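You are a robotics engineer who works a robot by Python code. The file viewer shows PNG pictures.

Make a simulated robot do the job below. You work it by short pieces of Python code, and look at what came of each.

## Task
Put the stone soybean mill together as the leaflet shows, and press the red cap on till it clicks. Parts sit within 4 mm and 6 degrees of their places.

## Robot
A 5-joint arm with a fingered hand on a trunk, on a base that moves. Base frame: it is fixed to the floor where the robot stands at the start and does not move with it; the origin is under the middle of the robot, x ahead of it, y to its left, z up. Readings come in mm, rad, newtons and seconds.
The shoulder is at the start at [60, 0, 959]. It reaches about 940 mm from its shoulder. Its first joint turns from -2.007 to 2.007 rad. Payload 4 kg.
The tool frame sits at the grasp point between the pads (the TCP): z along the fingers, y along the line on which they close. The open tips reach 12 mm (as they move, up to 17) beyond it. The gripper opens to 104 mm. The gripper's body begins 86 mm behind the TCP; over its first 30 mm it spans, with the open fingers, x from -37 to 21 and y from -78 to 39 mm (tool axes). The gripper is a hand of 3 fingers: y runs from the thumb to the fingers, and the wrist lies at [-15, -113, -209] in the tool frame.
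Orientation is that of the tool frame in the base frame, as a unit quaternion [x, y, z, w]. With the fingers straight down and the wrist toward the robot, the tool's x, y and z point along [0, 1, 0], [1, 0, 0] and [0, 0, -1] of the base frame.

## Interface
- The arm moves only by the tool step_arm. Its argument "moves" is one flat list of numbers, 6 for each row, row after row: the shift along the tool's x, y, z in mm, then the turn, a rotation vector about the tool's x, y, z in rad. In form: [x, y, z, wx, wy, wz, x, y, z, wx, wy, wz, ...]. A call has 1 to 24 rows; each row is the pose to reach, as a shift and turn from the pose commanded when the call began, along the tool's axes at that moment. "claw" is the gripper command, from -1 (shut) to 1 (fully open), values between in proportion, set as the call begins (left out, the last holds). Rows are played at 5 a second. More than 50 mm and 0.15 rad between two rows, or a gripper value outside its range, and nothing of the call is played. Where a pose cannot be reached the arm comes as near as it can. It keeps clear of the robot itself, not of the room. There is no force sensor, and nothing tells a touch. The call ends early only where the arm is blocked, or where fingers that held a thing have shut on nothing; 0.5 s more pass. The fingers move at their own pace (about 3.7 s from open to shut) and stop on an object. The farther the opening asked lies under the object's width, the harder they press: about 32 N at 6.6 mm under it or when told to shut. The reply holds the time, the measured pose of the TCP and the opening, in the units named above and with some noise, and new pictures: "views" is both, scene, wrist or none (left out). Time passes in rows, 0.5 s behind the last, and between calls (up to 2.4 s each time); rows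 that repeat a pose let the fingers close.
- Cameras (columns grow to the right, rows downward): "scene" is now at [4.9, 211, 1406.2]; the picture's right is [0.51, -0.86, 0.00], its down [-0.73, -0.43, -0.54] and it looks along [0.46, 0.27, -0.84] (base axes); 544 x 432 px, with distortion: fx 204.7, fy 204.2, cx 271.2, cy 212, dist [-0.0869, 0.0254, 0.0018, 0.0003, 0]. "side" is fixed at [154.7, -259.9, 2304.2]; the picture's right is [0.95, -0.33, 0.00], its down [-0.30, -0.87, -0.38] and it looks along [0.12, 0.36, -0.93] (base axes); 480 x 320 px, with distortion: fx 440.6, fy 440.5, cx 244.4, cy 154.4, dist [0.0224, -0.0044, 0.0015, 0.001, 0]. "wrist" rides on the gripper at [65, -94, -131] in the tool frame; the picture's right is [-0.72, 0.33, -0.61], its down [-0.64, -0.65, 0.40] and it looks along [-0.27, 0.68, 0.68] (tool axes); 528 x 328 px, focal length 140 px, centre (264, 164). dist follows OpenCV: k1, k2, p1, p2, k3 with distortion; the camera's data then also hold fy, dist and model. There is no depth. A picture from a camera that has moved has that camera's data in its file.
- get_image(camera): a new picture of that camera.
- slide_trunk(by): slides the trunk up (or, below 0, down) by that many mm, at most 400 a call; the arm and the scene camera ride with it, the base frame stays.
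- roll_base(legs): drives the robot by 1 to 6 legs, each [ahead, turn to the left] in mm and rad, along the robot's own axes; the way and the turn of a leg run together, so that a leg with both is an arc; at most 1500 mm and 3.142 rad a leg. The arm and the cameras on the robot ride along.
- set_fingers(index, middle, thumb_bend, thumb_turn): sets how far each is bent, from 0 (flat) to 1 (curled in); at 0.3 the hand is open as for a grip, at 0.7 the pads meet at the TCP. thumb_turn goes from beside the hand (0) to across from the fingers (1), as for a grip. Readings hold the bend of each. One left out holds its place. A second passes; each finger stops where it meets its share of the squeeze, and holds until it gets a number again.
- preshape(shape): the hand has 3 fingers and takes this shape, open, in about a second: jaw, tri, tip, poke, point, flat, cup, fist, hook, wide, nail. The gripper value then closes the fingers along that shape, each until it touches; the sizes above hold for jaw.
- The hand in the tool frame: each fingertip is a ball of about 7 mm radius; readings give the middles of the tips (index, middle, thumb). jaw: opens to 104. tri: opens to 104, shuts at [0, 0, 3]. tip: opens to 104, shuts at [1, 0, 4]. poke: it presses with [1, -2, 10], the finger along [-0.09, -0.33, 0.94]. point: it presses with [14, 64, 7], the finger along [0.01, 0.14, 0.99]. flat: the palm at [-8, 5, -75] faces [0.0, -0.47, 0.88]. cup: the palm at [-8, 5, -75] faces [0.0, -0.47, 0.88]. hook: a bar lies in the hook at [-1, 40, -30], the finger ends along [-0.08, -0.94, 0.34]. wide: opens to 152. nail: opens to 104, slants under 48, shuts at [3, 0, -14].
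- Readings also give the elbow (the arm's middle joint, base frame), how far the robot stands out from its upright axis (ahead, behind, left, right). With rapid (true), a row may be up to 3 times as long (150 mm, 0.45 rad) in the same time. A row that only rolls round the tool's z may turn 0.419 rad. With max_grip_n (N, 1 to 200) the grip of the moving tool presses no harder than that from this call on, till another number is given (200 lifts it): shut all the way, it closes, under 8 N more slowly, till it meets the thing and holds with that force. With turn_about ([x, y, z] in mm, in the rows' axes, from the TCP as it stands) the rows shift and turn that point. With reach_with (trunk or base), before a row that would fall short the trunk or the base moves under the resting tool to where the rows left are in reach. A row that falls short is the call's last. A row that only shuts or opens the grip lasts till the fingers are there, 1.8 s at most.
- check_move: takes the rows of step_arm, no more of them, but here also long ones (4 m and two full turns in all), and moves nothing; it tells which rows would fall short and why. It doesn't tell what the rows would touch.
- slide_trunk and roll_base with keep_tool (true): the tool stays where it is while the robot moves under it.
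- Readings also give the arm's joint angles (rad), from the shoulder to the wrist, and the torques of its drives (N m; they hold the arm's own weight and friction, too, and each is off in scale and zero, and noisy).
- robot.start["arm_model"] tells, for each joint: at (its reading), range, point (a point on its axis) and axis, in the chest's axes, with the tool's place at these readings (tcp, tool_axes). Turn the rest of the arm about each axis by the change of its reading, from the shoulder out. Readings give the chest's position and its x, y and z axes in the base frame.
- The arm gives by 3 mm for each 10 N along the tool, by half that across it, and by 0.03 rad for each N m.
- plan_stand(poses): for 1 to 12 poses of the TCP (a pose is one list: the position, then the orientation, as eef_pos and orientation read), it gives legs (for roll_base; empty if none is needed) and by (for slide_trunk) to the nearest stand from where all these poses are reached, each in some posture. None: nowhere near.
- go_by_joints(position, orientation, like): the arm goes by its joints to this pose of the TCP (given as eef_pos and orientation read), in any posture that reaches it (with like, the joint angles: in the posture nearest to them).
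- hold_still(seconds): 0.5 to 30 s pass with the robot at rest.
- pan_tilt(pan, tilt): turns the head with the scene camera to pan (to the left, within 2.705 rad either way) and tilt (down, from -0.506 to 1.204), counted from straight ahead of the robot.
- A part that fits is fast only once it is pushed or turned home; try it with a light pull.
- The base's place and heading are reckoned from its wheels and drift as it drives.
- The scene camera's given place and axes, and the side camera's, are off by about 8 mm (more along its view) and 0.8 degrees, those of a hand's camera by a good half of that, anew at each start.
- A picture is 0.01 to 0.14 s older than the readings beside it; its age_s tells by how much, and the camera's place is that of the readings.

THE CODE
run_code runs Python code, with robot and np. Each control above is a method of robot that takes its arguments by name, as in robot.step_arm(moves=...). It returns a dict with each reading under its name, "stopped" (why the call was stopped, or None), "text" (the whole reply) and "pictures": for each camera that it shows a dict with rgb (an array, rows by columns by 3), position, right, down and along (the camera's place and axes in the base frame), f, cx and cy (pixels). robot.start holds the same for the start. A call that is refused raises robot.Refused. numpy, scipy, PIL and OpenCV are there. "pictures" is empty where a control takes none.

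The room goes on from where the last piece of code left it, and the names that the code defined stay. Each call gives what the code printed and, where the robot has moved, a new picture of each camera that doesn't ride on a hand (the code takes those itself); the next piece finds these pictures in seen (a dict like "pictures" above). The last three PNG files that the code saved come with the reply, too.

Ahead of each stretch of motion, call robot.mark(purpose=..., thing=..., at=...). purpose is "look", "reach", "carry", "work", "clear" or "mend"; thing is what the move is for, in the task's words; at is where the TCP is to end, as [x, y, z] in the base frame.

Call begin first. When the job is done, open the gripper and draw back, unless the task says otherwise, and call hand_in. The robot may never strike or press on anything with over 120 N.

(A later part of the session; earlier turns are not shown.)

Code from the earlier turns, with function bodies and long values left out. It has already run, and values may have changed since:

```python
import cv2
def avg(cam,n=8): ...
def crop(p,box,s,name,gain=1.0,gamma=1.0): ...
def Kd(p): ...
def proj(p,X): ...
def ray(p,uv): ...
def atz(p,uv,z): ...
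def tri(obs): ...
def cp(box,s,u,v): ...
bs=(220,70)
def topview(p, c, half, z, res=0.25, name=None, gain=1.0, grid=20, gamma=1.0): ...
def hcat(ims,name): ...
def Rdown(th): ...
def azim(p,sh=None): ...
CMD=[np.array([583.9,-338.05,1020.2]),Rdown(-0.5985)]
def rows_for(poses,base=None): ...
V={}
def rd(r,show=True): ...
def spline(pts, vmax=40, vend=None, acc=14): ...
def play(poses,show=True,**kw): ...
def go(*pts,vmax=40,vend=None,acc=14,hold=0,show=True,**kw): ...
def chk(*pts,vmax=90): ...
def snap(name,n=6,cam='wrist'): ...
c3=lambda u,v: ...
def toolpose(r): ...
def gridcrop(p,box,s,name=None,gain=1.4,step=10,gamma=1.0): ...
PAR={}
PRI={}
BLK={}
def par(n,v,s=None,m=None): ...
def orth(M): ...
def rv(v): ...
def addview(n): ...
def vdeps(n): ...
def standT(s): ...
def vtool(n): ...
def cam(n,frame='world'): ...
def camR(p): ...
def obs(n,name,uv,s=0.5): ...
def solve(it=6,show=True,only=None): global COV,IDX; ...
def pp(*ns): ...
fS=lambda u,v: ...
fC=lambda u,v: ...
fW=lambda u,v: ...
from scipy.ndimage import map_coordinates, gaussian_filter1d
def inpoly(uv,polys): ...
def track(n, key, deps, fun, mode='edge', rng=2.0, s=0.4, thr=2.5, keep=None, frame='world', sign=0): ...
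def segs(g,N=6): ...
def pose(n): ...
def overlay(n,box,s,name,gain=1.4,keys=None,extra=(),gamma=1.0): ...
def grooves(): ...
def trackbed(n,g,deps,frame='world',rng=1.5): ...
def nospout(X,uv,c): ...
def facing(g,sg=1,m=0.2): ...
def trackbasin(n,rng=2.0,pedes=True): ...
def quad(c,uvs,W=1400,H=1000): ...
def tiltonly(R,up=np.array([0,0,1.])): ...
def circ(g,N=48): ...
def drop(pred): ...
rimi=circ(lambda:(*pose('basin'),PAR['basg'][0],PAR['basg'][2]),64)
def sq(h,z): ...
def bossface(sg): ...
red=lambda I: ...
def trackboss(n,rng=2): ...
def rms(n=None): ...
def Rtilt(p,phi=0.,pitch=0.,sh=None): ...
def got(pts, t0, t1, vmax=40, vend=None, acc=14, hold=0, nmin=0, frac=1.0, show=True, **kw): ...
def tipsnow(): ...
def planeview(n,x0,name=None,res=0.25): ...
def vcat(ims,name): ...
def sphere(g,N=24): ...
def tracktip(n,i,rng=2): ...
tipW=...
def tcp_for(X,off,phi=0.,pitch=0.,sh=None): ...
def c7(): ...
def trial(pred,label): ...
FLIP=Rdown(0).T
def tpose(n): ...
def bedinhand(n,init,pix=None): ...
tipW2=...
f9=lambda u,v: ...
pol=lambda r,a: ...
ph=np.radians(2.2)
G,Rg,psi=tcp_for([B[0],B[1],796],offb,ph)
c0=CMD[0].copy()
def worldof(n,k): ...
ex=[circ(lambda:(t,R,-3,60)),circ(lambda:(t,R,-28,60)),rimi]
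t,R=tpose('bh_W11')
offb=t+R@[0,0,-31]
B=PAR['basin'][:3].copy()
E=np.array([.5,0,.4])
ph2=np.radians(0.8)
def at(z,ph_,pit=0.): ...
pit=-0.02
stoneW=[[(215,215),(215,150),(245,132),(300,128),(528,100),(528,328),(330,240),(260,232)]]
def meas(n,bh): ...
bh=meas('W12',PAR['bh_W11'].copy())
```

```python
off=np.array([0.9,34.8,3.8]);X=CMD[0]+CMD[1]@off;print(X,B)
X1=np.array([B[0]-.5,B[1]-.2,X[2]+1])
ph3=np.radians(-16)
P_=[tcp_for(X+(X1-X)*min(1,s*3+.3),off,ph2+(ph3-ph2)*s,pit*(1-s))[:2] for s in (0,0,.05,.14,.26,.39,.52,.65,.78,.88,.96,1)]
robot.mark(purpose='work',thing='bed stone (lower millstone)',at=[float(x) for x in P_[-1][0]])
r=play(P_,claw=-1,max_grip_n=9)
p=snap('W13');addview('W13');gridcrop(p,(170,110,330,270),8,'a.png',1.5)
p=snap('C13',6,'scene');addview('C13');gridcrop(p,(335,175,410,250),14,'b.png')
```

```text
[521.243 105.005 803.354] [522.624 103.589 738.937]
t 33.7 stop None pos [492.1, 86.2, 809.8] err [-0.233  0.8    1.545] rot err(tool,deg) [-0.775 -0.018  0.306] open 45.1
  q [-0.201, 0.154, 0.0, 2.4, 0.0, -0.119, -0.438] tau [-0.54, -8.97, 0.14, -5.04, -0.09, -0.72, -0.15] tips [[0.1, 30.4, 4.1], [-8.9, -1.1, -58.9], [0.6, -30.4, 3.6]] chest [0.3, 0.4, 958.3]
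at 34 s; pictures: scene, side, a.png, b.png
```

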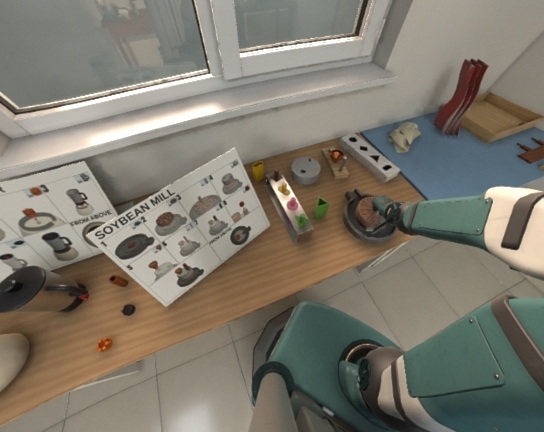

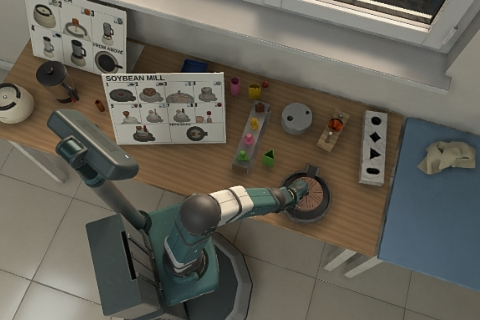

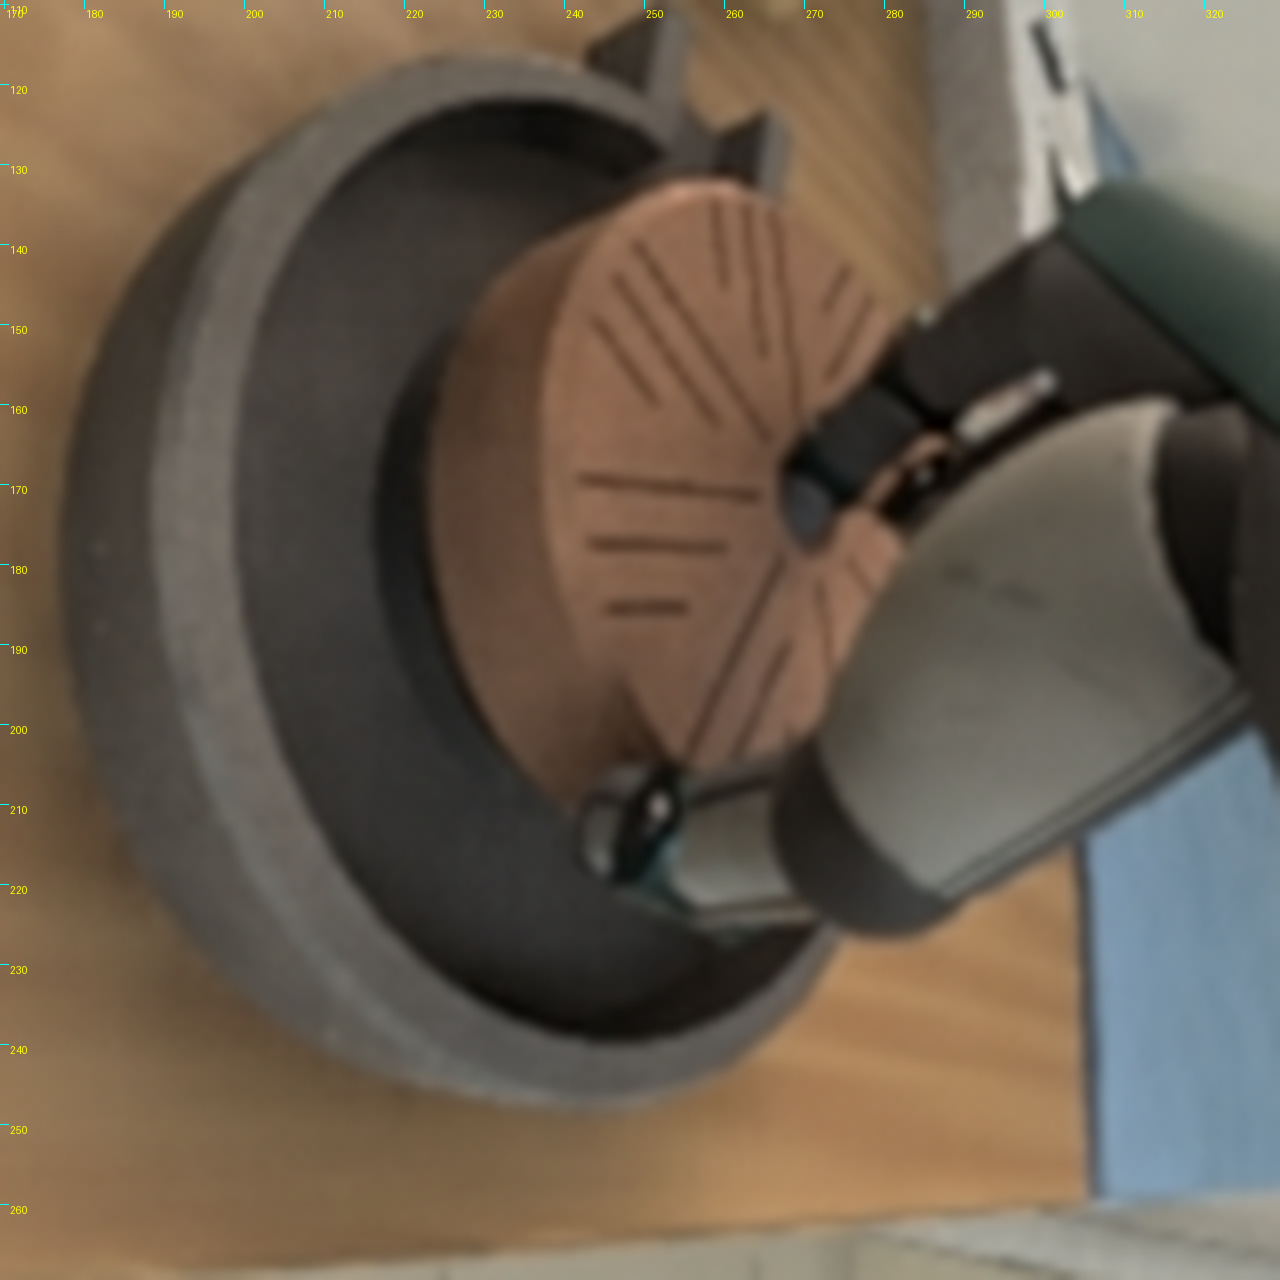

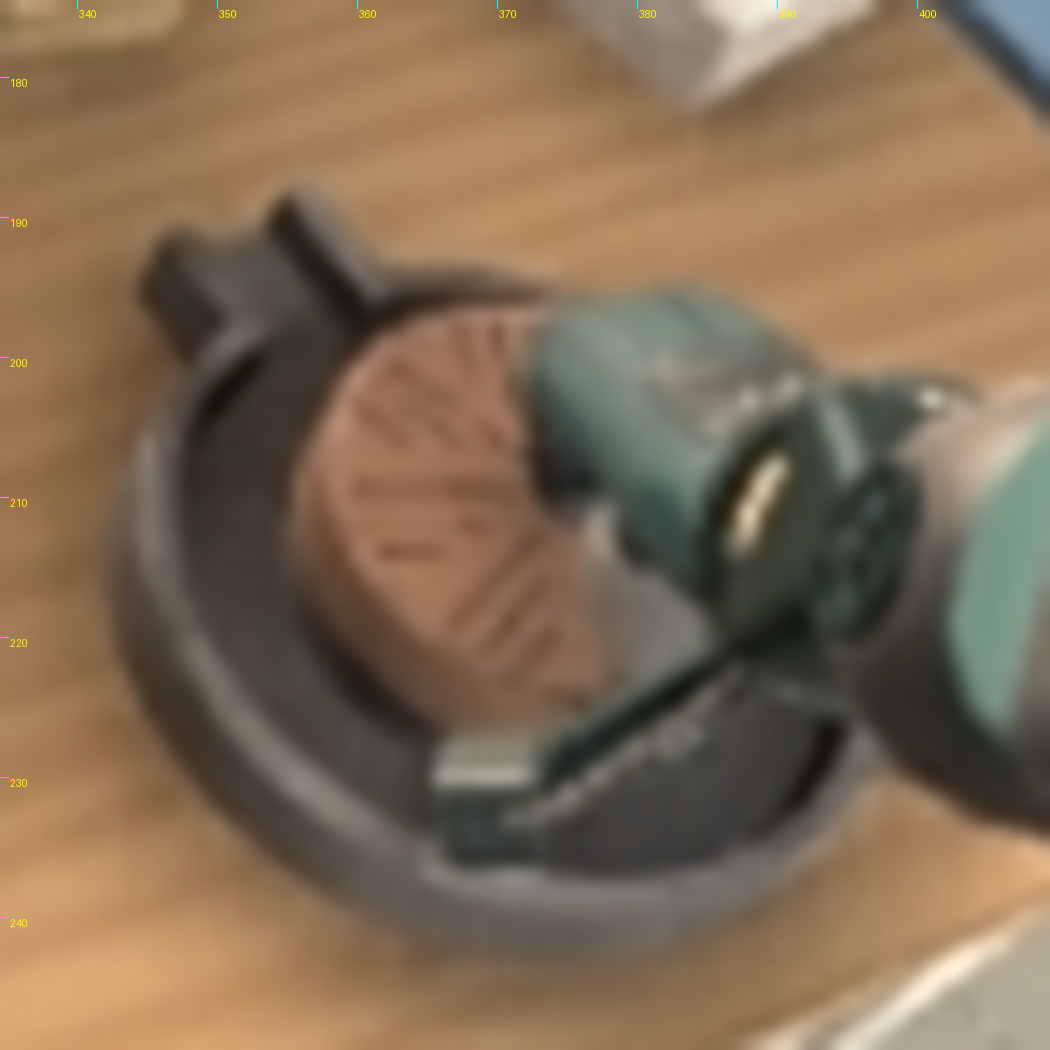

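```python
def meas(n,bh,pix=None):
    V[n]['mask']=stoneW
    for it in range(3):track(n,'rimi',['basin','basg'],rimi,rng=3-it*.5,keep=nospout,s=0.5);solve(2,show=False,only=['v_'+n])
    V[n]['mask']=tipW2;bh=bedinhand(n,bh,pix)
    t,R=worldof(n,'bh_'+n);print('top',t,'socket',t+R@[0,0,-31]-PAR['basin'][:3],'axis',R[:,2],'yaw',np.degrees(np.arctan2(R[1,0],R[0,0])+np.pi/4-PAR['basin'][5]),'E',vtool(n)[0]-V[n]['cmd'][0]);return bh
f8=lambda u,v:cp((170,110),8,u,v)
bh=meas('W13',np.array([35,0,3,.27,0,-.05]),[([0,0,0],f8(806,498)),(pol(56,135),f8(580,478)),(pol(56,90),f8(637,242)),(pol(56,45),f8(772,210)),(pol(56,180),f8(684,760))])
solve(3);pp('basin','m_wrist','v_W13','v_W12');bh=meas('W13',PAR['bh_W13'].copy())
overlay('W13',(170,110,330,270),8,'a.png',1.5)
```

```text
38 {'rimi': 0.32, 'bedgr': 0.29, 'bb': 0.12}
bh_W13 [34.065 -2.056  3.497] [15.274 -0.255 -3.09 ] +- [0.997 0.489 1.003 0.007 0.007 0.006]
top [521.726 103.371 815.538] socket [-0.323 -0.279 45.607] axis [-0.019  0.002  1.   ] yaw 19.671940802909546 E [-0.187  1.132  3.002]
chi2/n 0.3 1720
basin [523.058 103.473 738.446  -0.     -0.      0.936] +- [1.048 0.496 0.925 0.    0.    0.013]
m_wrist [ 1.57  -1.298 -6.462 -0.005 -0.001 -0.002] +- [0.615 0.706 1.272 0.003 0.002 0.002]
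v_W13 [-0.039  0.002  0.914  0.001 -0.     0.   ] +- [0.439 0.482 0.478 0.002 0.002 0.002]
v_W12 [-0.127 -0.099  0.094  0.     0.    -0.   ] +- [0.398 0.397 0.512 0.002 0.002 0.002]
38 {'rimi': 0.27, 'bedgr': 0.3, 'bb': 0.12}
bh_W13 [34.382 -2.251  3.297] [15.288 -0.301 -3.119] +- [0.997 0.488 1.001 0.007 0.007 0.006]
top [522.121 103.219 814.921] socket [-0.346 -0.305 45.481] axis [-0.019  0.002  1.   ] yaw 19.68274461245836 E [-0.192  1.021  2.526]
at 34 s; pictures: a.png
```

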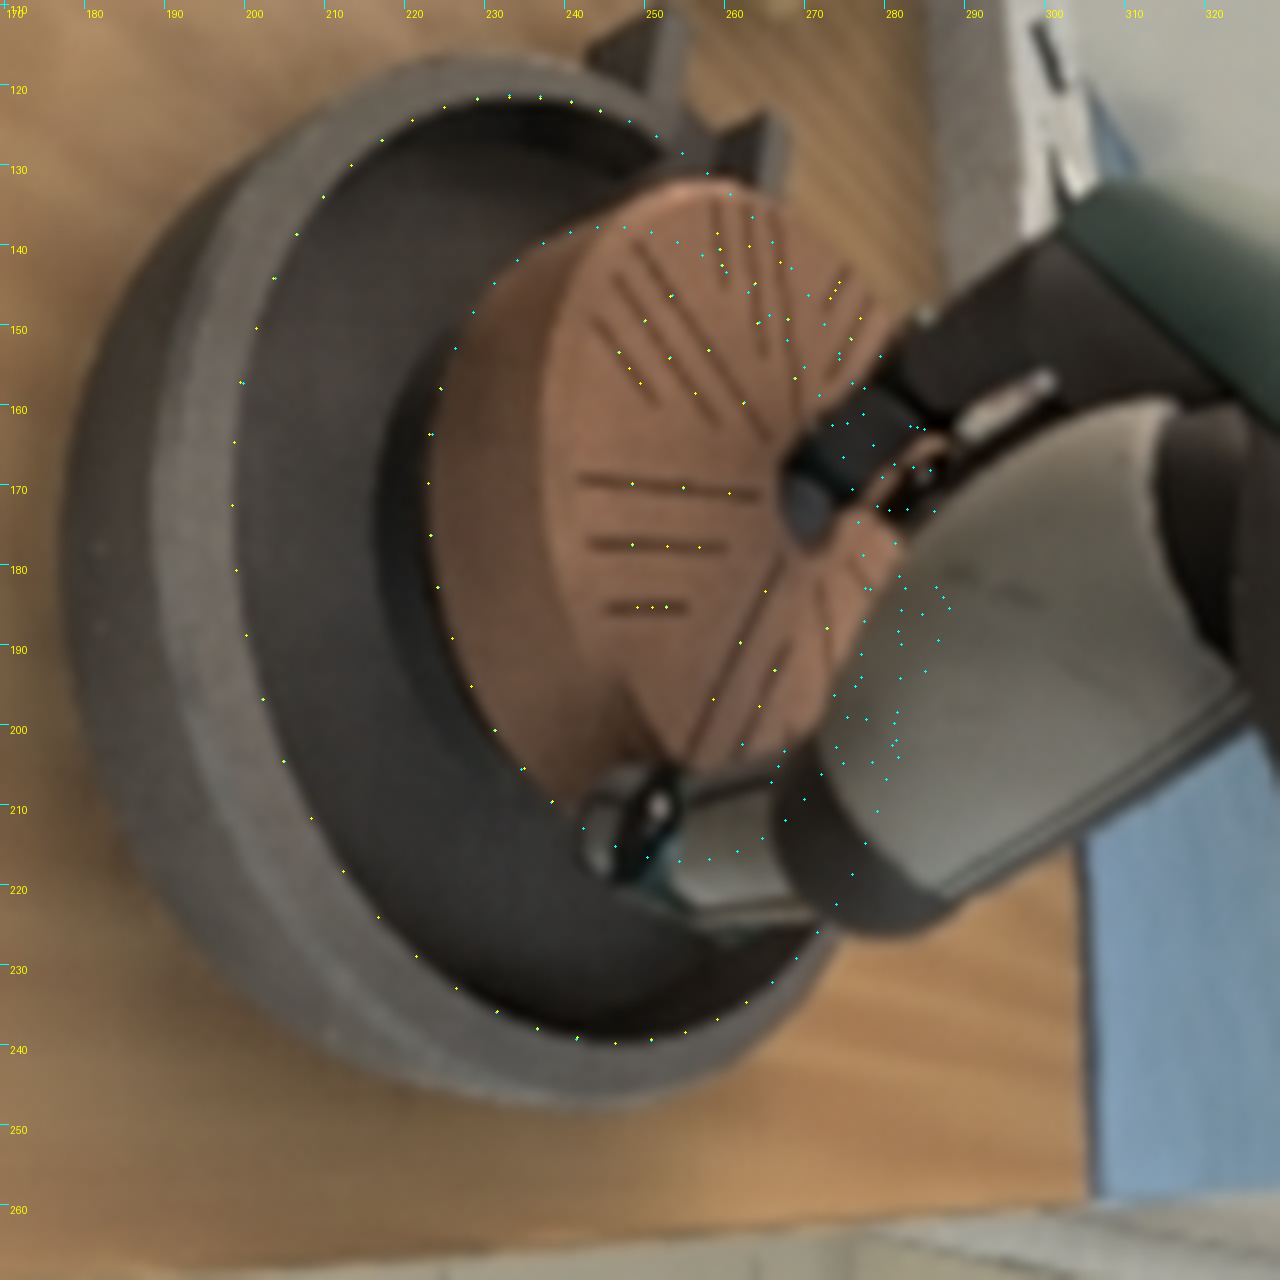

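```python
B=PAR['basin'][:3].copy();off=np.array([0.4,34.5,3.8]);X=np.array([B[0]-.3,B[1]-.5,805.5]);print(CMD[0]+CMD[1]@off,X)
ph4=np.radians(17.5);ph5=np.radians(-3)
def ease(n): s=(np.arange(n)+1)/n;return 0.35*s+0.65*s*s*(3-2*s)
P_=[tcp_for(X,off,ph3+(ph4-ph3)*s)[:2] for s in [0,0,0]+list(ease(11))]
r=play(P_,claw=0.14)
p=snap('W14',4);addview('W14');im1=gridcrop(p,(170,110,330,270),4,None,1.5)
P_=[tcp_for(X,off,ph4)[:2]]*4+[tcp_for(X-[0,0,5*s*s],off,ph4+(ph5-ph4)*s)[:2] for s in ease(12)]
robot.mark(purpose='work',thing='bed stone (lower millstone)',at=[float(x) for x in P_[-1][0]])
r=play(P_,claw=-1,max_grip_n=10)
p=snap('W15');addview('W15');
bh=meas('W15',np.array([35,0,2.5,.05,0,-.785+.77]))
hcat([im1,overlay('W15',(170,110,330,270),6,None,1.5)],'a.png')
```

```text
[522.118 102.822 804.492] [522.758 102.973 805.5  ]
t 37.0 stop None pos [489.4, 108.4, 808.0] err [ 0.757  0.068 -1.004] rot err(tool,deg) [-0.179  0.173 -0.072] open 61.2
  q [-0.182, 0.162, 0.0, 2.438, 0.0, -0.166, 0.485] tau [-0.74, -9.32, 0.43, -5.34, -0.07, -0.72, -0.07] tips [[1.3, 35.6, 4.0], [-9.4, -3.9, -47.4], [-0.5, -37.5, 3.0]] chest [0.3, 0.4, 958.3]
t 41.5 stop None pos [490.7, 95.6, 810.3] err [1.258 1.587 5.984] rot err(tool,deg) [-0.288  0.184  0.094] open 45.2
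  q [-0.19, 0.169, 0.0, 2.363, 0.0, -0.045, -0.08] tau [1.3, -4.1, 0.69, -2.35, -0.04, 0.64, -0.31] tips [[-1.2, 28.1, 4.2], [-9.7, -3.8, -53.8], [1.4, -30.7, 1.9]] chest [-0.3, 0.6, 958.3]
30 {'rimi': 0.17, 'bedgr': 1.83, 'bb': 0.51}
bh_W15 [33.857 -3.245  1.537] [-4.267  6.449 -3.247] +- [1.565 0.74  1.629 0.013 0.009 0.006]
top [524.538 100.899 811.983] socket [-0.722 -7.09  42.947] axis [0.071 0.146 0.987] yaw 2.201933560057055 E [1.547 1.416 5.739]
at 41 s; pictures: scene, side, a.png
```

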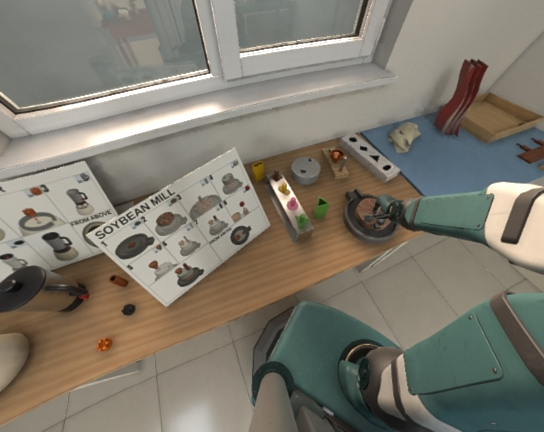

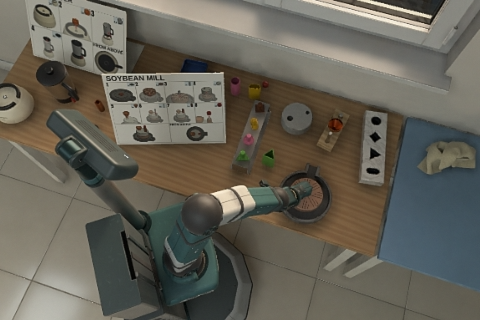

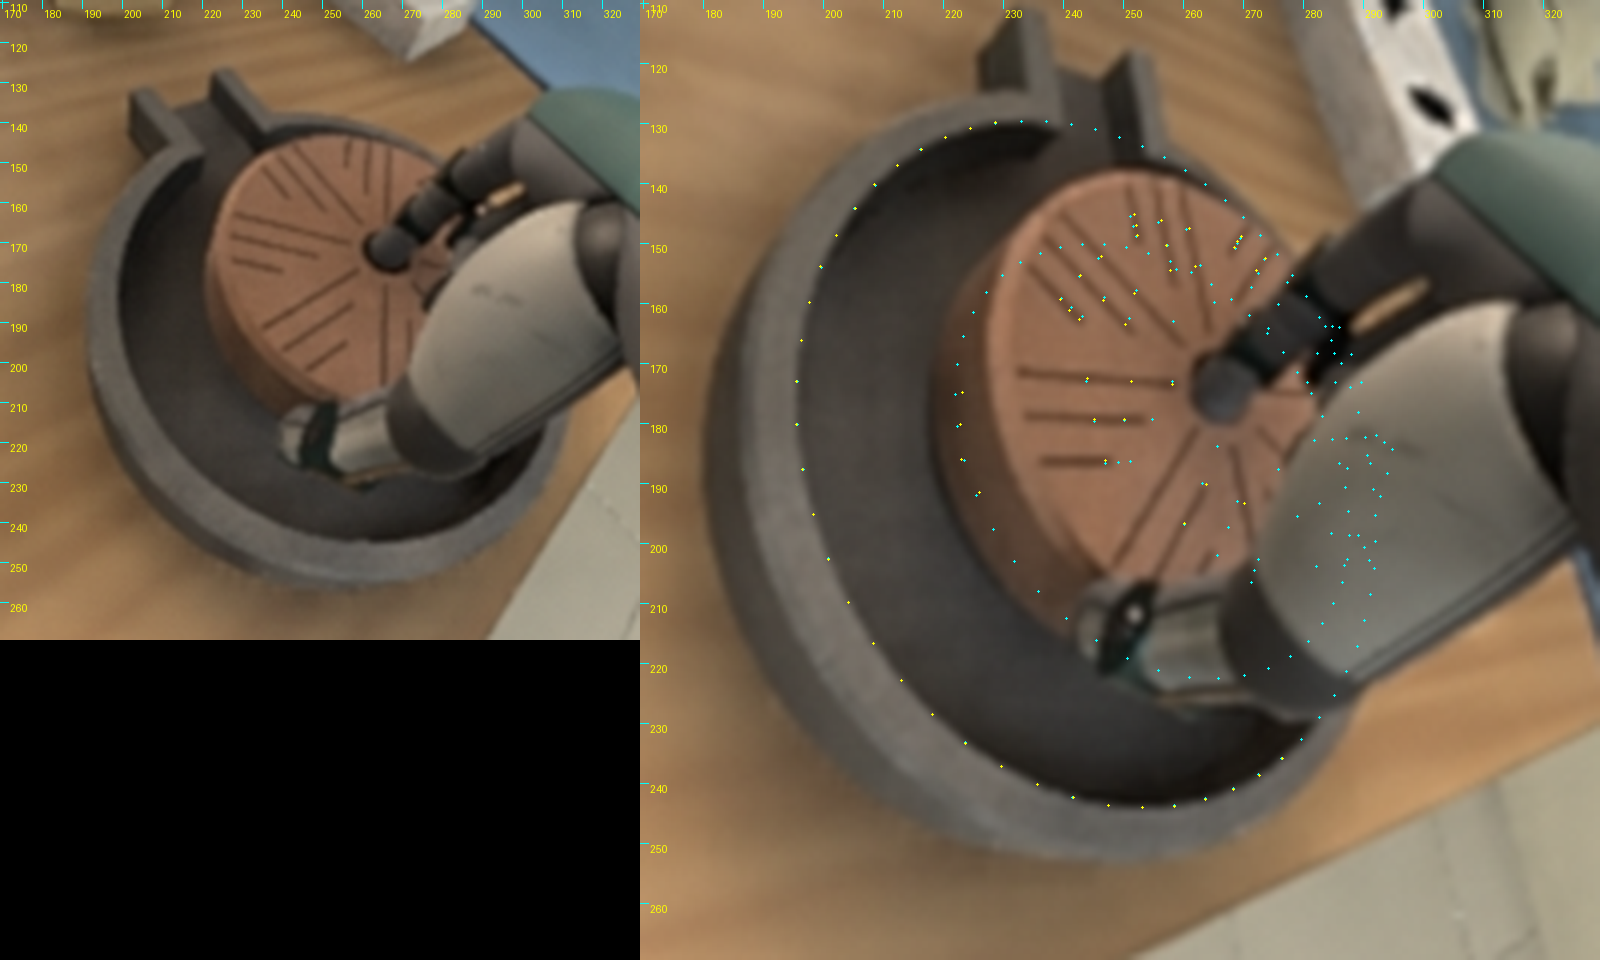

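```python
def bedsearch(n,init,dyaw=12,dp=4):
    # coarse search of the groove pattern, then the fine fit
    from scipy.ndimage import gaussian_filter
    from scipy.optimize import minimize
    g=V[n]['rgb'].mean(-1);D=gaussian_filter(g,2.0)-gaussian_filter(g,0.8);D=np.clip(D,-4,6)
    m=np.zeros(g.shape,np.uint8)
    for pl in V[n].get('mask',[]):cv2.fillPoly(m,[np.array(pl,np.int32)],1)
    D[m>0]=0;c=cam(n,'tool');X=segs(lambda:(np.zeros(3),np.eye(3),grooves()),5)(None)[0]
    def sc(e):
        R=rv([e[3],e[4],0])@rv([0,0,e[5]]);uv=proj(c,(e[:3]+X@R.T)@FLIP.T);return -map_coordinates(D,[uv[:,1],uv[:,0]],order=1).mean()
    rs=np.random.RandomState(0);S=np.array([dp,dp,dp,.03,.03,np.radians(dyaw)])
    C=[init+S*rs.uniform(-1,1,6) for _ in range(4000)];C.sort(key=sc)
    best=min((minimize(lambda x:sc(c0+x*S)+0.02*np.sum(((c0-init)/S+x)[:5]**2),np.zeros(6),method='Powell') for c0 in C[:1]),key=lambda o:o.fun)
    res=[]
    for c0 in C[:6]:
        o=minimize(lambda x:sc(c0+x*S)+0.02*np.sum(((c0-init)/S+x)[:5]**2),np.zeros(6),method='Nelder-Mead',options={'initial_simplex':np.r_[np.zeros((1,6)),0.15*np.eye(6)]});res.append((o.fun,c0+o.x*S))
    res.sort(key=lambda a:a[0]);return res[0][1]
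bh=meas('W15',bedsearch('W15',np.array([35,0,-1,.05,0,-.1])))
V['W14']['mask']=tipW;meas('W14',bedsearch('W14',np.array([35,2,3,-.3,0,.75]),25))
overlay('W15',(170,110,330,270),8,'a.png',1.5)
p=snap('C15',6,'scene');addview('C15');gridcrop(p,(335,175,410,250),14,'b.png')
```

```text
39 {'rimi': 0.17, 'bedgr': 0.22, 'bb': 0.6}
bh_W15 [32.203 -0.654 -3.987] [ 2.959  0.618 -6.331] +- [0.953 0.471 1.072 0.009 0.008 0.004]
top [522.399 102.744 806.313] socket [-0.794 -0.695 36.868] axis [ 0.004 -0.001  1.   ] yaw -0.3461537884358379 E [1.555 1.428 5.726]
38 {'rimi': 0.2, 'bedgr': 0.18, 'bb': 0.29}
bh_W14 [34.638  0.393 -4.559] [-17.501   0.29   18.437] +- [1.118 0.571 1.273 0.011 0.012 0.006]
top [523.329 103.722 805.375] socket [ 0.222  0.335 35.929] axis [ 0.002 -0.003  1.   ] yaw -1.5837572940843836 E [0.379 0.555 0.496]
at 41 s; pictures: a.png, b.png
```

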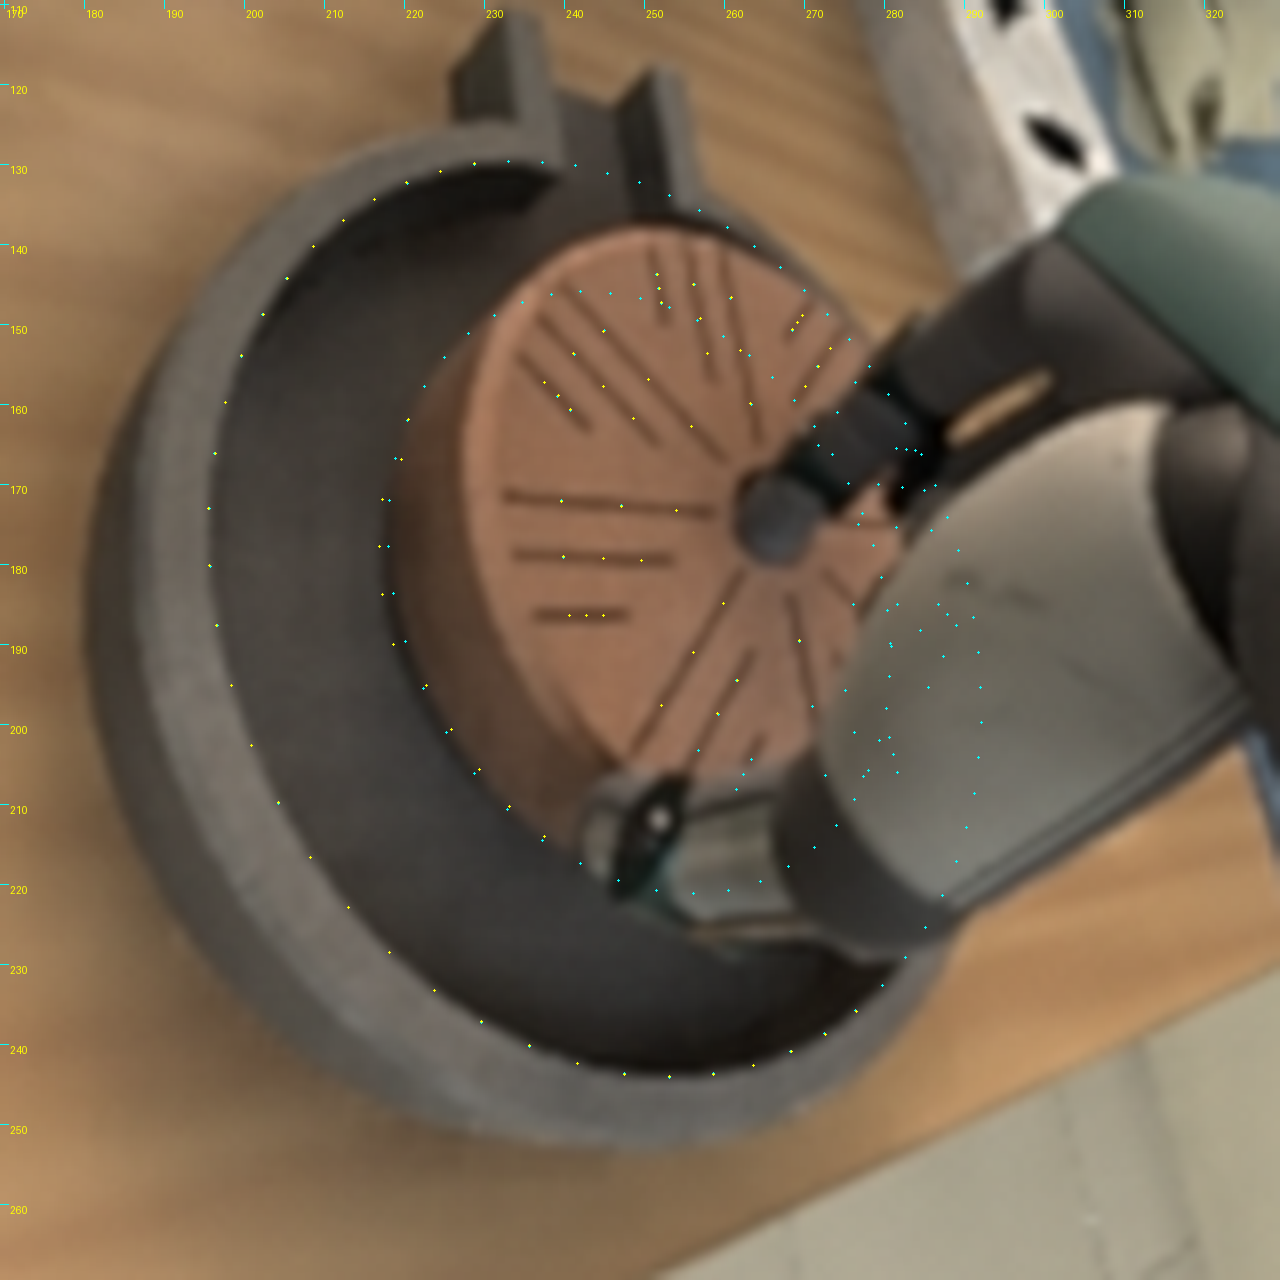

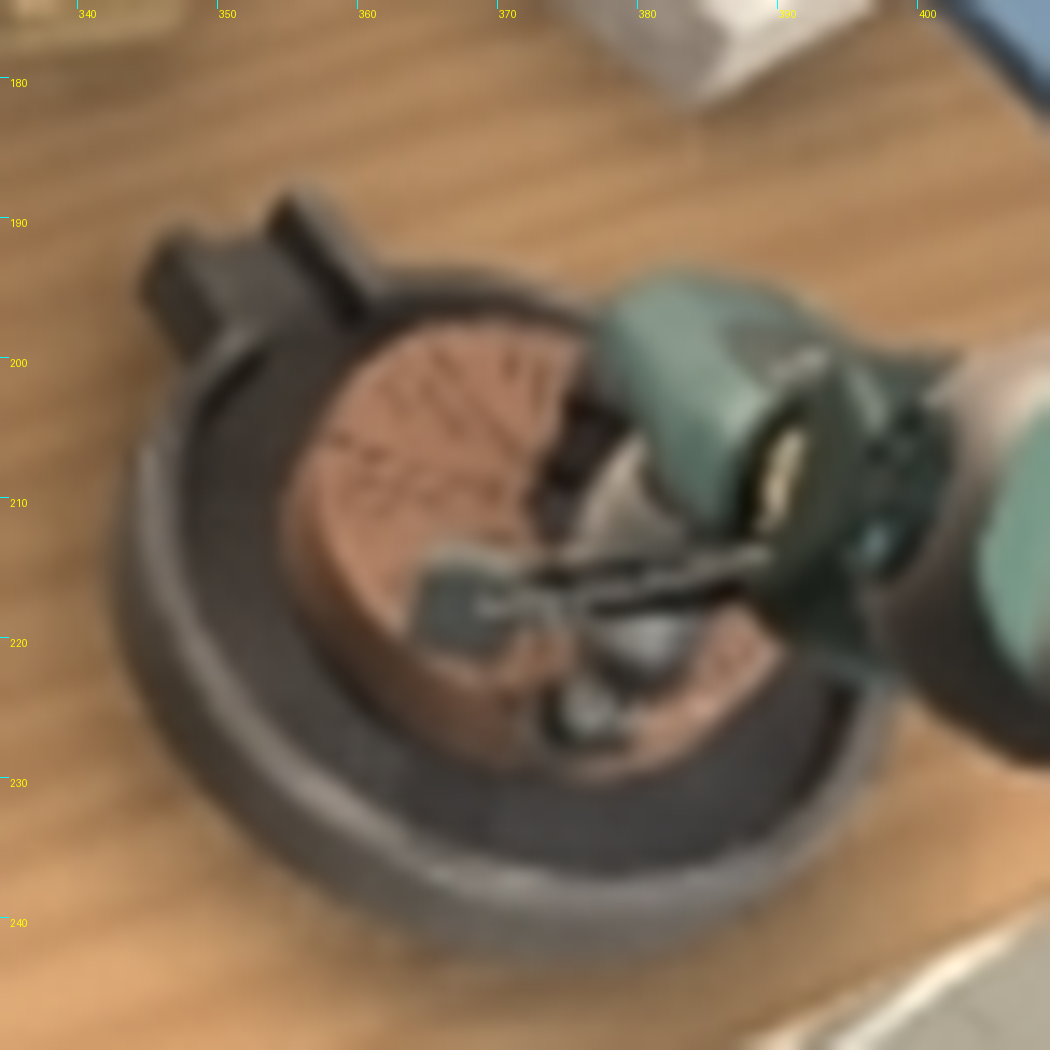

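```python
for n in ('W10','W10b','W9'):drop(lambda k:k[0]=='tr' and k[1]==n)
PRI['v_W15'][1][:]*=2
solve(2);pp('L_pintop','L_hopper','L_rodtop','L_rackA','L_rackB','L_tcor')
def around(n,X,half,s,gain=1.5,**kw):
    u,v=proj(cam(n),X);box=(int(u-half),int(v-half),int(u+half),int(v+half));return overlay(n,box,s,None,gain,**kw)
X=PAR['L_hopper']-[0,0,10]
vcat([hcat([around(n,X,h,s,keys=['zz']) for n,h,s in row],'/tmp/x.jpg') for row in ([('S0',25,10),('C0',25,10),('W11',36,7)],[('W12',36,7),('W14',42,6),('W13',36,7)])],'a.png')
gridcrop(V['W1'],(0,0,90,125),9,'b.png',1.5)
```

```text
chi2/n 0.3 1740
L_pintop [774.007 363.249 780.031] +- [3.657 2.334 4.64 ]
L_hopper [731.041 323.844 803.038] +- [3.387 2.079 4.32 ]
L_rodtop [684.646 281.866 839.603] +- [3.098 1.817 3.909]
L_rackA [688.148 244.463 767.22 ] +- [1.493 1.414 1.761]
L_rackB [813.514 357.352 767.42 ] +- [2.427 2.294 2.633]
L_tcor [ 680.132 -170.02   735.912] +- [1.112 1.11  1.6  ]
at 41 s; pictures: a.png, b.png
```

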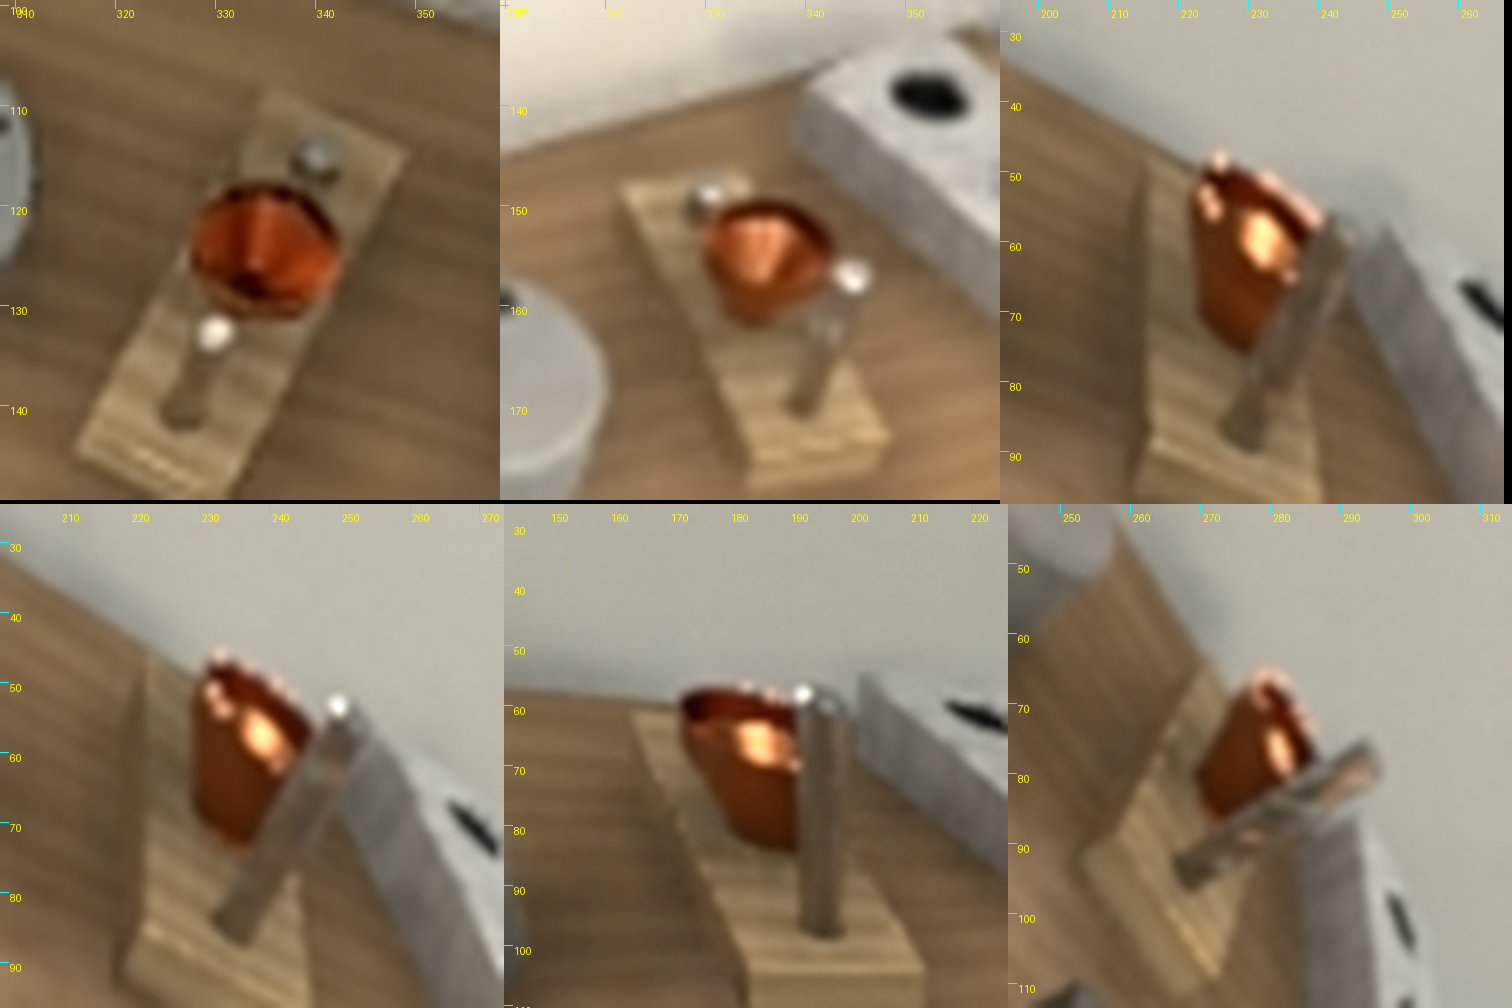

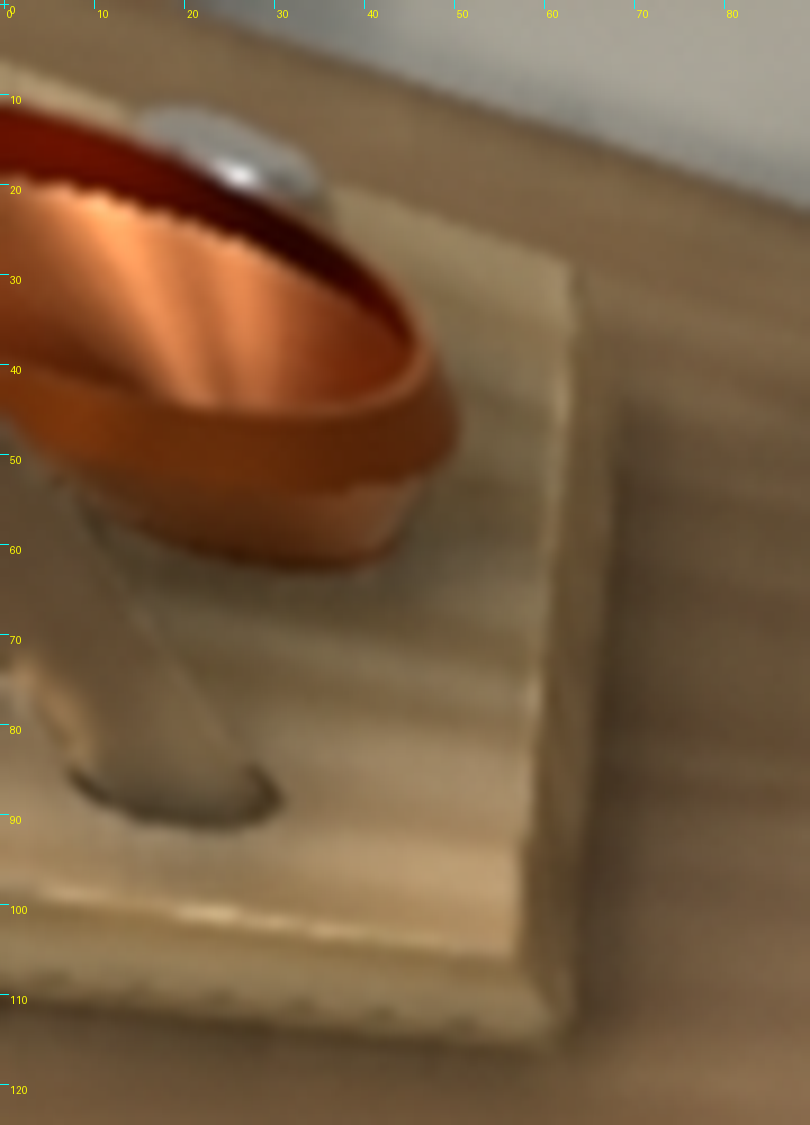

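```python
print('plate corner',tri([(cam('S0'),c3(574,604)),(cam('C0'),(303.5,300.5))]))
for uv in ((410,540),(700,630),(1000,727)):print('edge',atz(cam('S0'),c3(*uv),737))
for uv in ((700,207),(900,258),(1200,343)):print('wall',atz(cam('S0'),c3(*uv),737))
print('cap',atz(cam('S0'),cp(bs,6,273,87),750))
par('hop0',list(PAR['L_hopper'])+[0,0,0],[100,100,100,.03,.03,1e-4]);par('hopg',[29.5,9,16,36],[3,4,4,8])
hopt=circ(lambda:(*pose('hop0'),0,PAR['hopg'][0]),32);hopm=circ(lambda:(*pose('hop0'),-PAR['hopg'][1],PAR['hopg'][0]),32);hopb=circ(lambda:(*pose('hop0'),-PAR['hopg'][3],PAR['hopg'][2]),32)
obs('W1','pintop',cp((0,0),9,228,148),1.5)
for n,uv in (('W14',(193.5,58.7)),('W13',(294.5,78)),('W11',(243,58)),('W12',(249.7,54.3))):obs(n,'rodtop',uv,0.7)
for n,uv in (('W14',(193.6,97.7)),('W13',(267.8,94.3)),('W11',(229.3,88.3)),('W12',(233.2,85)),('W1',(18.5,86)),('S0',(326.3,140.3)),('C0',(339.6,169.6))):obs(n,'rodbot',uv,0.8)
solve(3);pp('L_pintop','L_rodtop','L_rodbot')
ex=[hopt,hopm,hopb];X=PAR['L_hopper']-[0,0,10]
vcat([hcat([around(n,X,h,s,keys=['zz'],extra=ex) for n,h,s in row],'/tmp/x.jpg') for row in ([('S0',18,14),('C0',18,14),('W11',25,10)],[('W1',50,5),('W14',25,10),('W13',25,10)])],'a.png')
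gridcrop(V['S0'],(225,60,315,140),14,'b.png',1.7)
```

```text
plate corner (array([126.027, 191.6  , 844.472]), [np.float64(0.7165932483661374), np.float64(0.7165932483660807)])
edge [-47.217 370.741 737.   ]
edge [261.857 145.246 737.   ]
edge [564.008 -79.928 737.   ]
wall [449.897 723.955 737.   ]
wall [685.928 559.23  737.   ]
wall [1019.291  310.352  737.   ]
cap [549.656 603.454 750.   ]
chi2/n 0.3 1764
L_pintop [774.398 363.198 781.689] +- [2.355 2.234 2.653]
L_rodtop [683.191 282.803 841.626] +- [2.336 1.263 1.433]
L_rodbot [686.583 283.181 765.59 ] +- [1.717 1.372 1.608]
at 41 s; pictures: a.png, b.png
```

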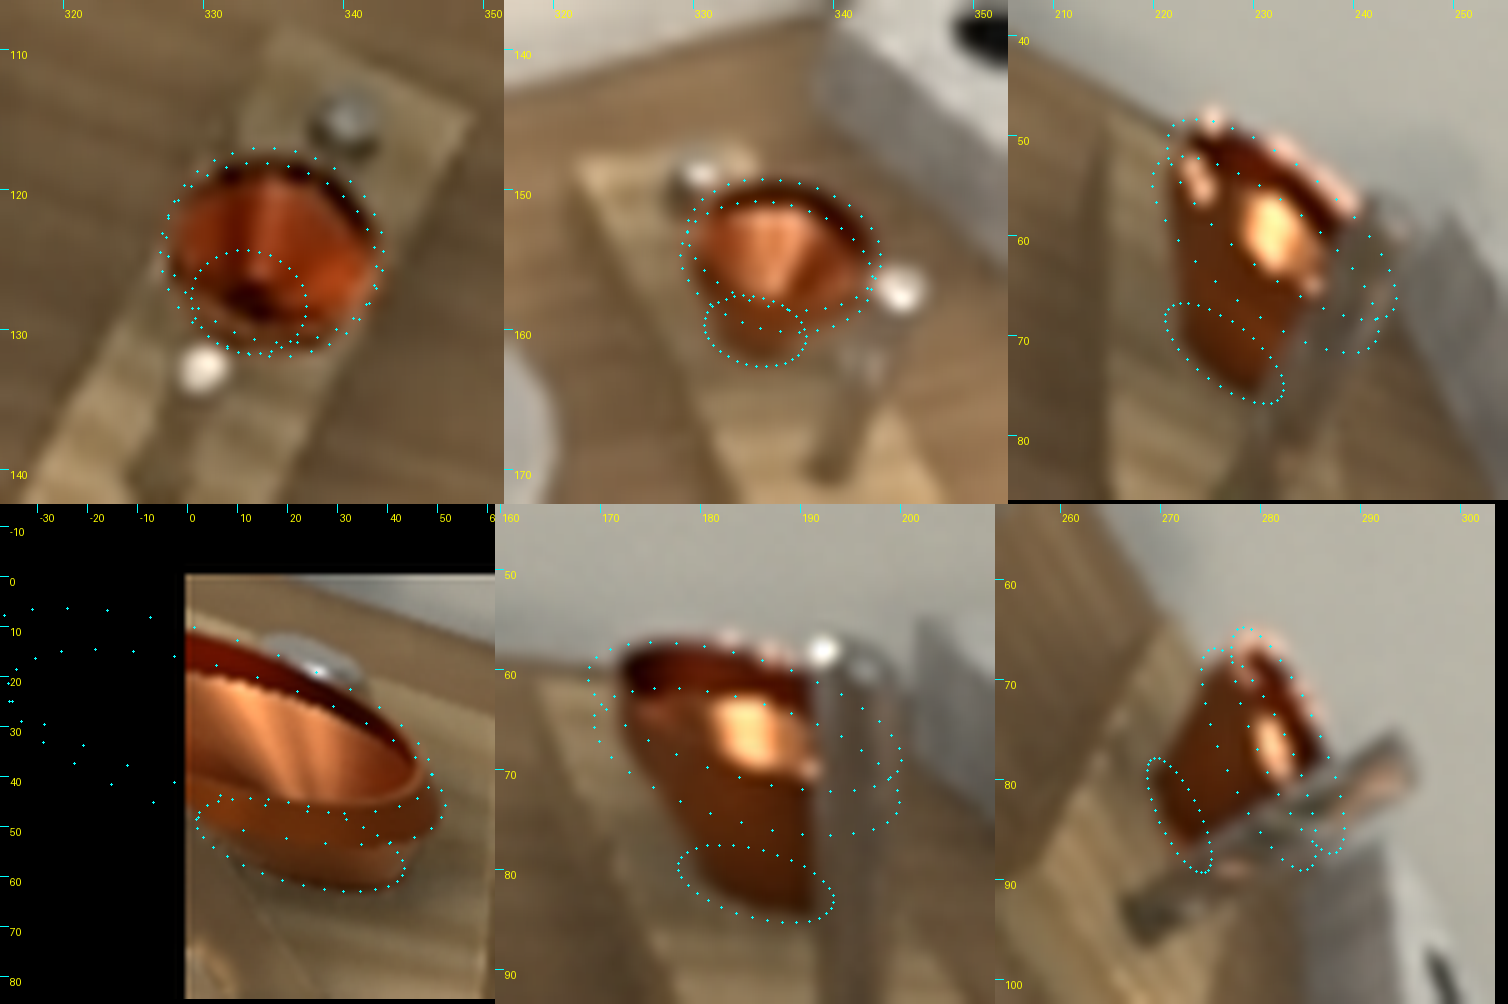

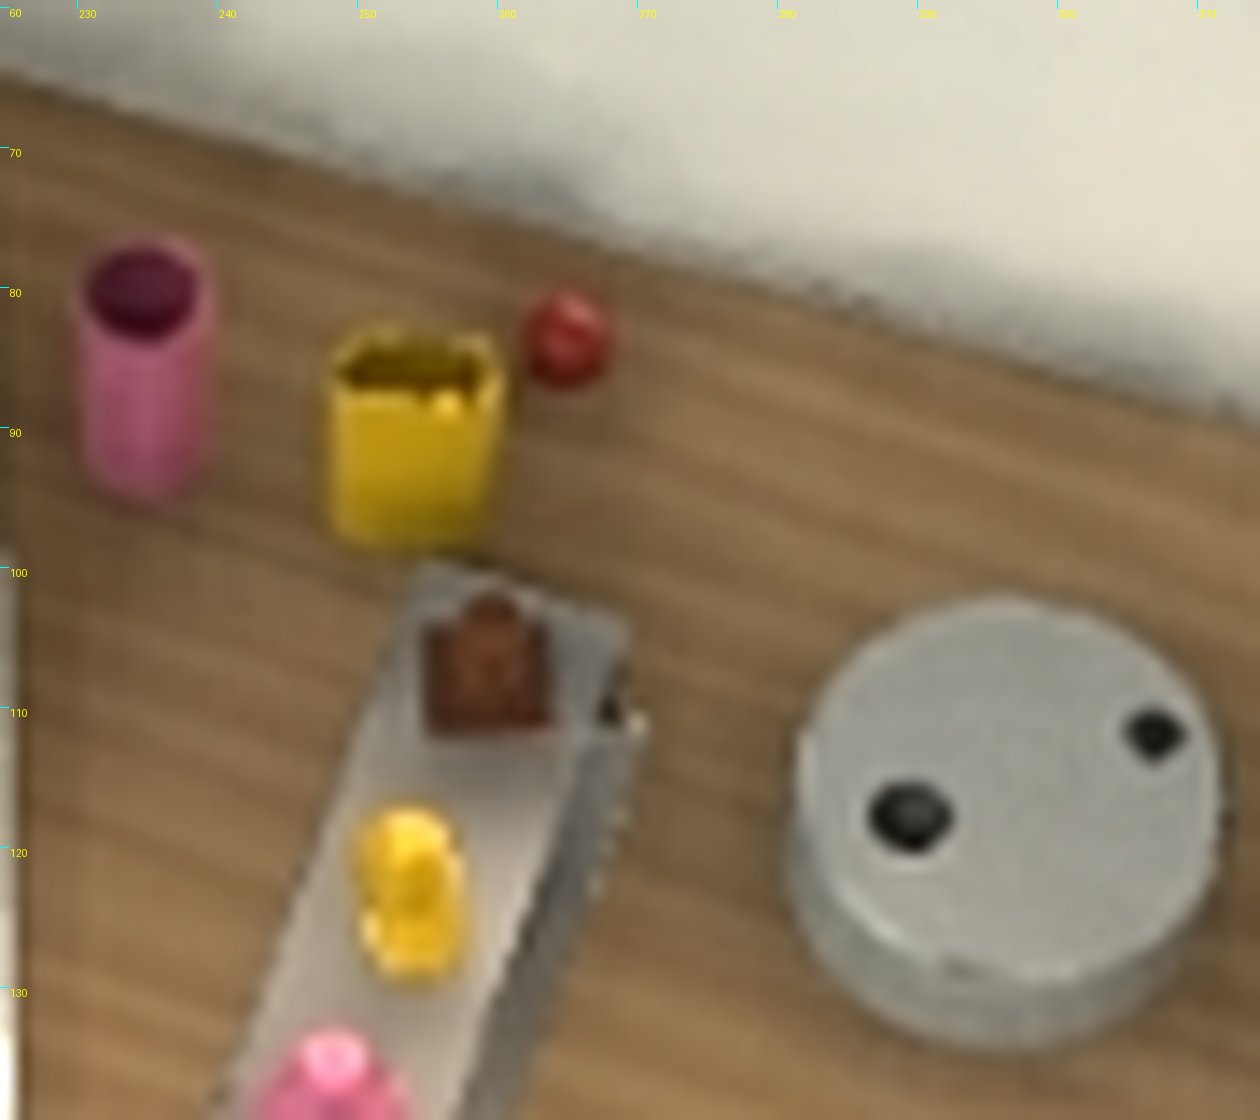

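```python
robot.mark(purpose='clear',thing='bed stone (lower millstone)',at=[float(x) for x in CMD[0]+[0,0,66]])
q=CMD[0]+[0,0,6]-2*CMD[1][:,1];r=play([(q,Rtilt(q,ph5)[0])],claw=0.1,max_grip_n=200)
r=robot.slide_trunk(by=60);CMD[0]=CMD[0]+[0,0,60];rd(r)
PIN=PAR['L_pintop'].copy()
robot.mark(purpose='reach',thing='pivot pin',at=[float(x) for x in PIN+[10,6,-5]])
r=rd(robot.preshape(shape='jaw'))
pt=np.radians(18)
G=tcp_for(PIN+[-120,0,75],[-2.5,-13,0],0,pt)[0];print(G)
r=got([(CMD[0]+G)/2+[-10,10,20],G],(ph5,0),(0,pt),claw=-0.4)
p=snap('W16');addview('W16');gridcrop(p,(100,60,340,328),4,'a.png',1.5)
p=snap('C16',6,'scene');addview('C16');p=snap('S16',6,'side');addview('S16')
hcat([gridcrop(V['C16'],(335,175,410,250),9),gridcrop(V['S16'],(270,158,340,228),9,None,1.6)],'b.png')
```

```text
t 42.1 stop None pos [488.0, 94.0, 809.9] err [ 0.493  0.495 -0.416] rot err(tool,deg) [-0.2    0.116  0.004] open 49.2
  q [-0.188, 0.157, 0.0, 2.37, 0.0, -0.035, -0.084] tau [-0.38, -8.23, 0.7, -4.09, -0.07, -0.07, -0.14] tips [[-0.9, 32.4, 4.8], [-9.7, -3.8, -53.8], [-0.4, -33.9, 1.7]] chest [0.3, 0.5, 958.2]
t 43.5 stop None pos [487.0, 93.6, 869.1] err [-0.507  0.095 -1.216] rot err(tool,deg) [ 0.049  0.065 -0.093] open 57.0
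  q [-0.188, 0.159, 0.0, 2.37, 0.0, -0.033, -0.084] tau [0.06, -10.04, 0.16, -5.65, -0.06, -0.57, -0.08] tips [[0.3, 34.8, 3.5], [-10.0, -3.7, -47.5], [-0.1, -36.5, 2.2]] chest [0.9, -0.1, 1018.4]
t 44.4 stop None pos [487.2, 93.6, 869.4] err [-0.307  0.095 -0.916] rot err(tool,deg) [ 0.049  0.065 -0.093] open 95.2
  q [-0.188, 0.157, 0.0, 2.37, 0.0, -0.031, -0.084] tau [-0.4, -9.58, 0.56, -5.59, -0.01, -0.61, -0.06] tips [[6.1, 53.8, 3.8], [-10.2, 53.1, 3.4], [0.5, -58.9, 2.3]] chest [1.0, -0.1, 1018.4]
[663.802 371.605 852.671]
t 47.1 stop None pos [664.5, 372.8, 851.8] err [ 0.698  1.195 -0.871] rot err(tool,deg) [ 0.294 -0.051 -0.266] open 31.1
  q [-0.531, 1.072, 0.0, 0.78, 0.0, 0.963, -0.002] tau [-0.33, -23.98, 0.58, -6.85, -0.04, -0.44, -0.13] tips [[6.8, 23.0, 3.6], [-10.8, 21.5, 3.2], [-0.2, -22.9, 3.2]] chest [1.1, 0.1, 1018.4]
at 47 s; pictures: scene, side, a.png, b.png
```

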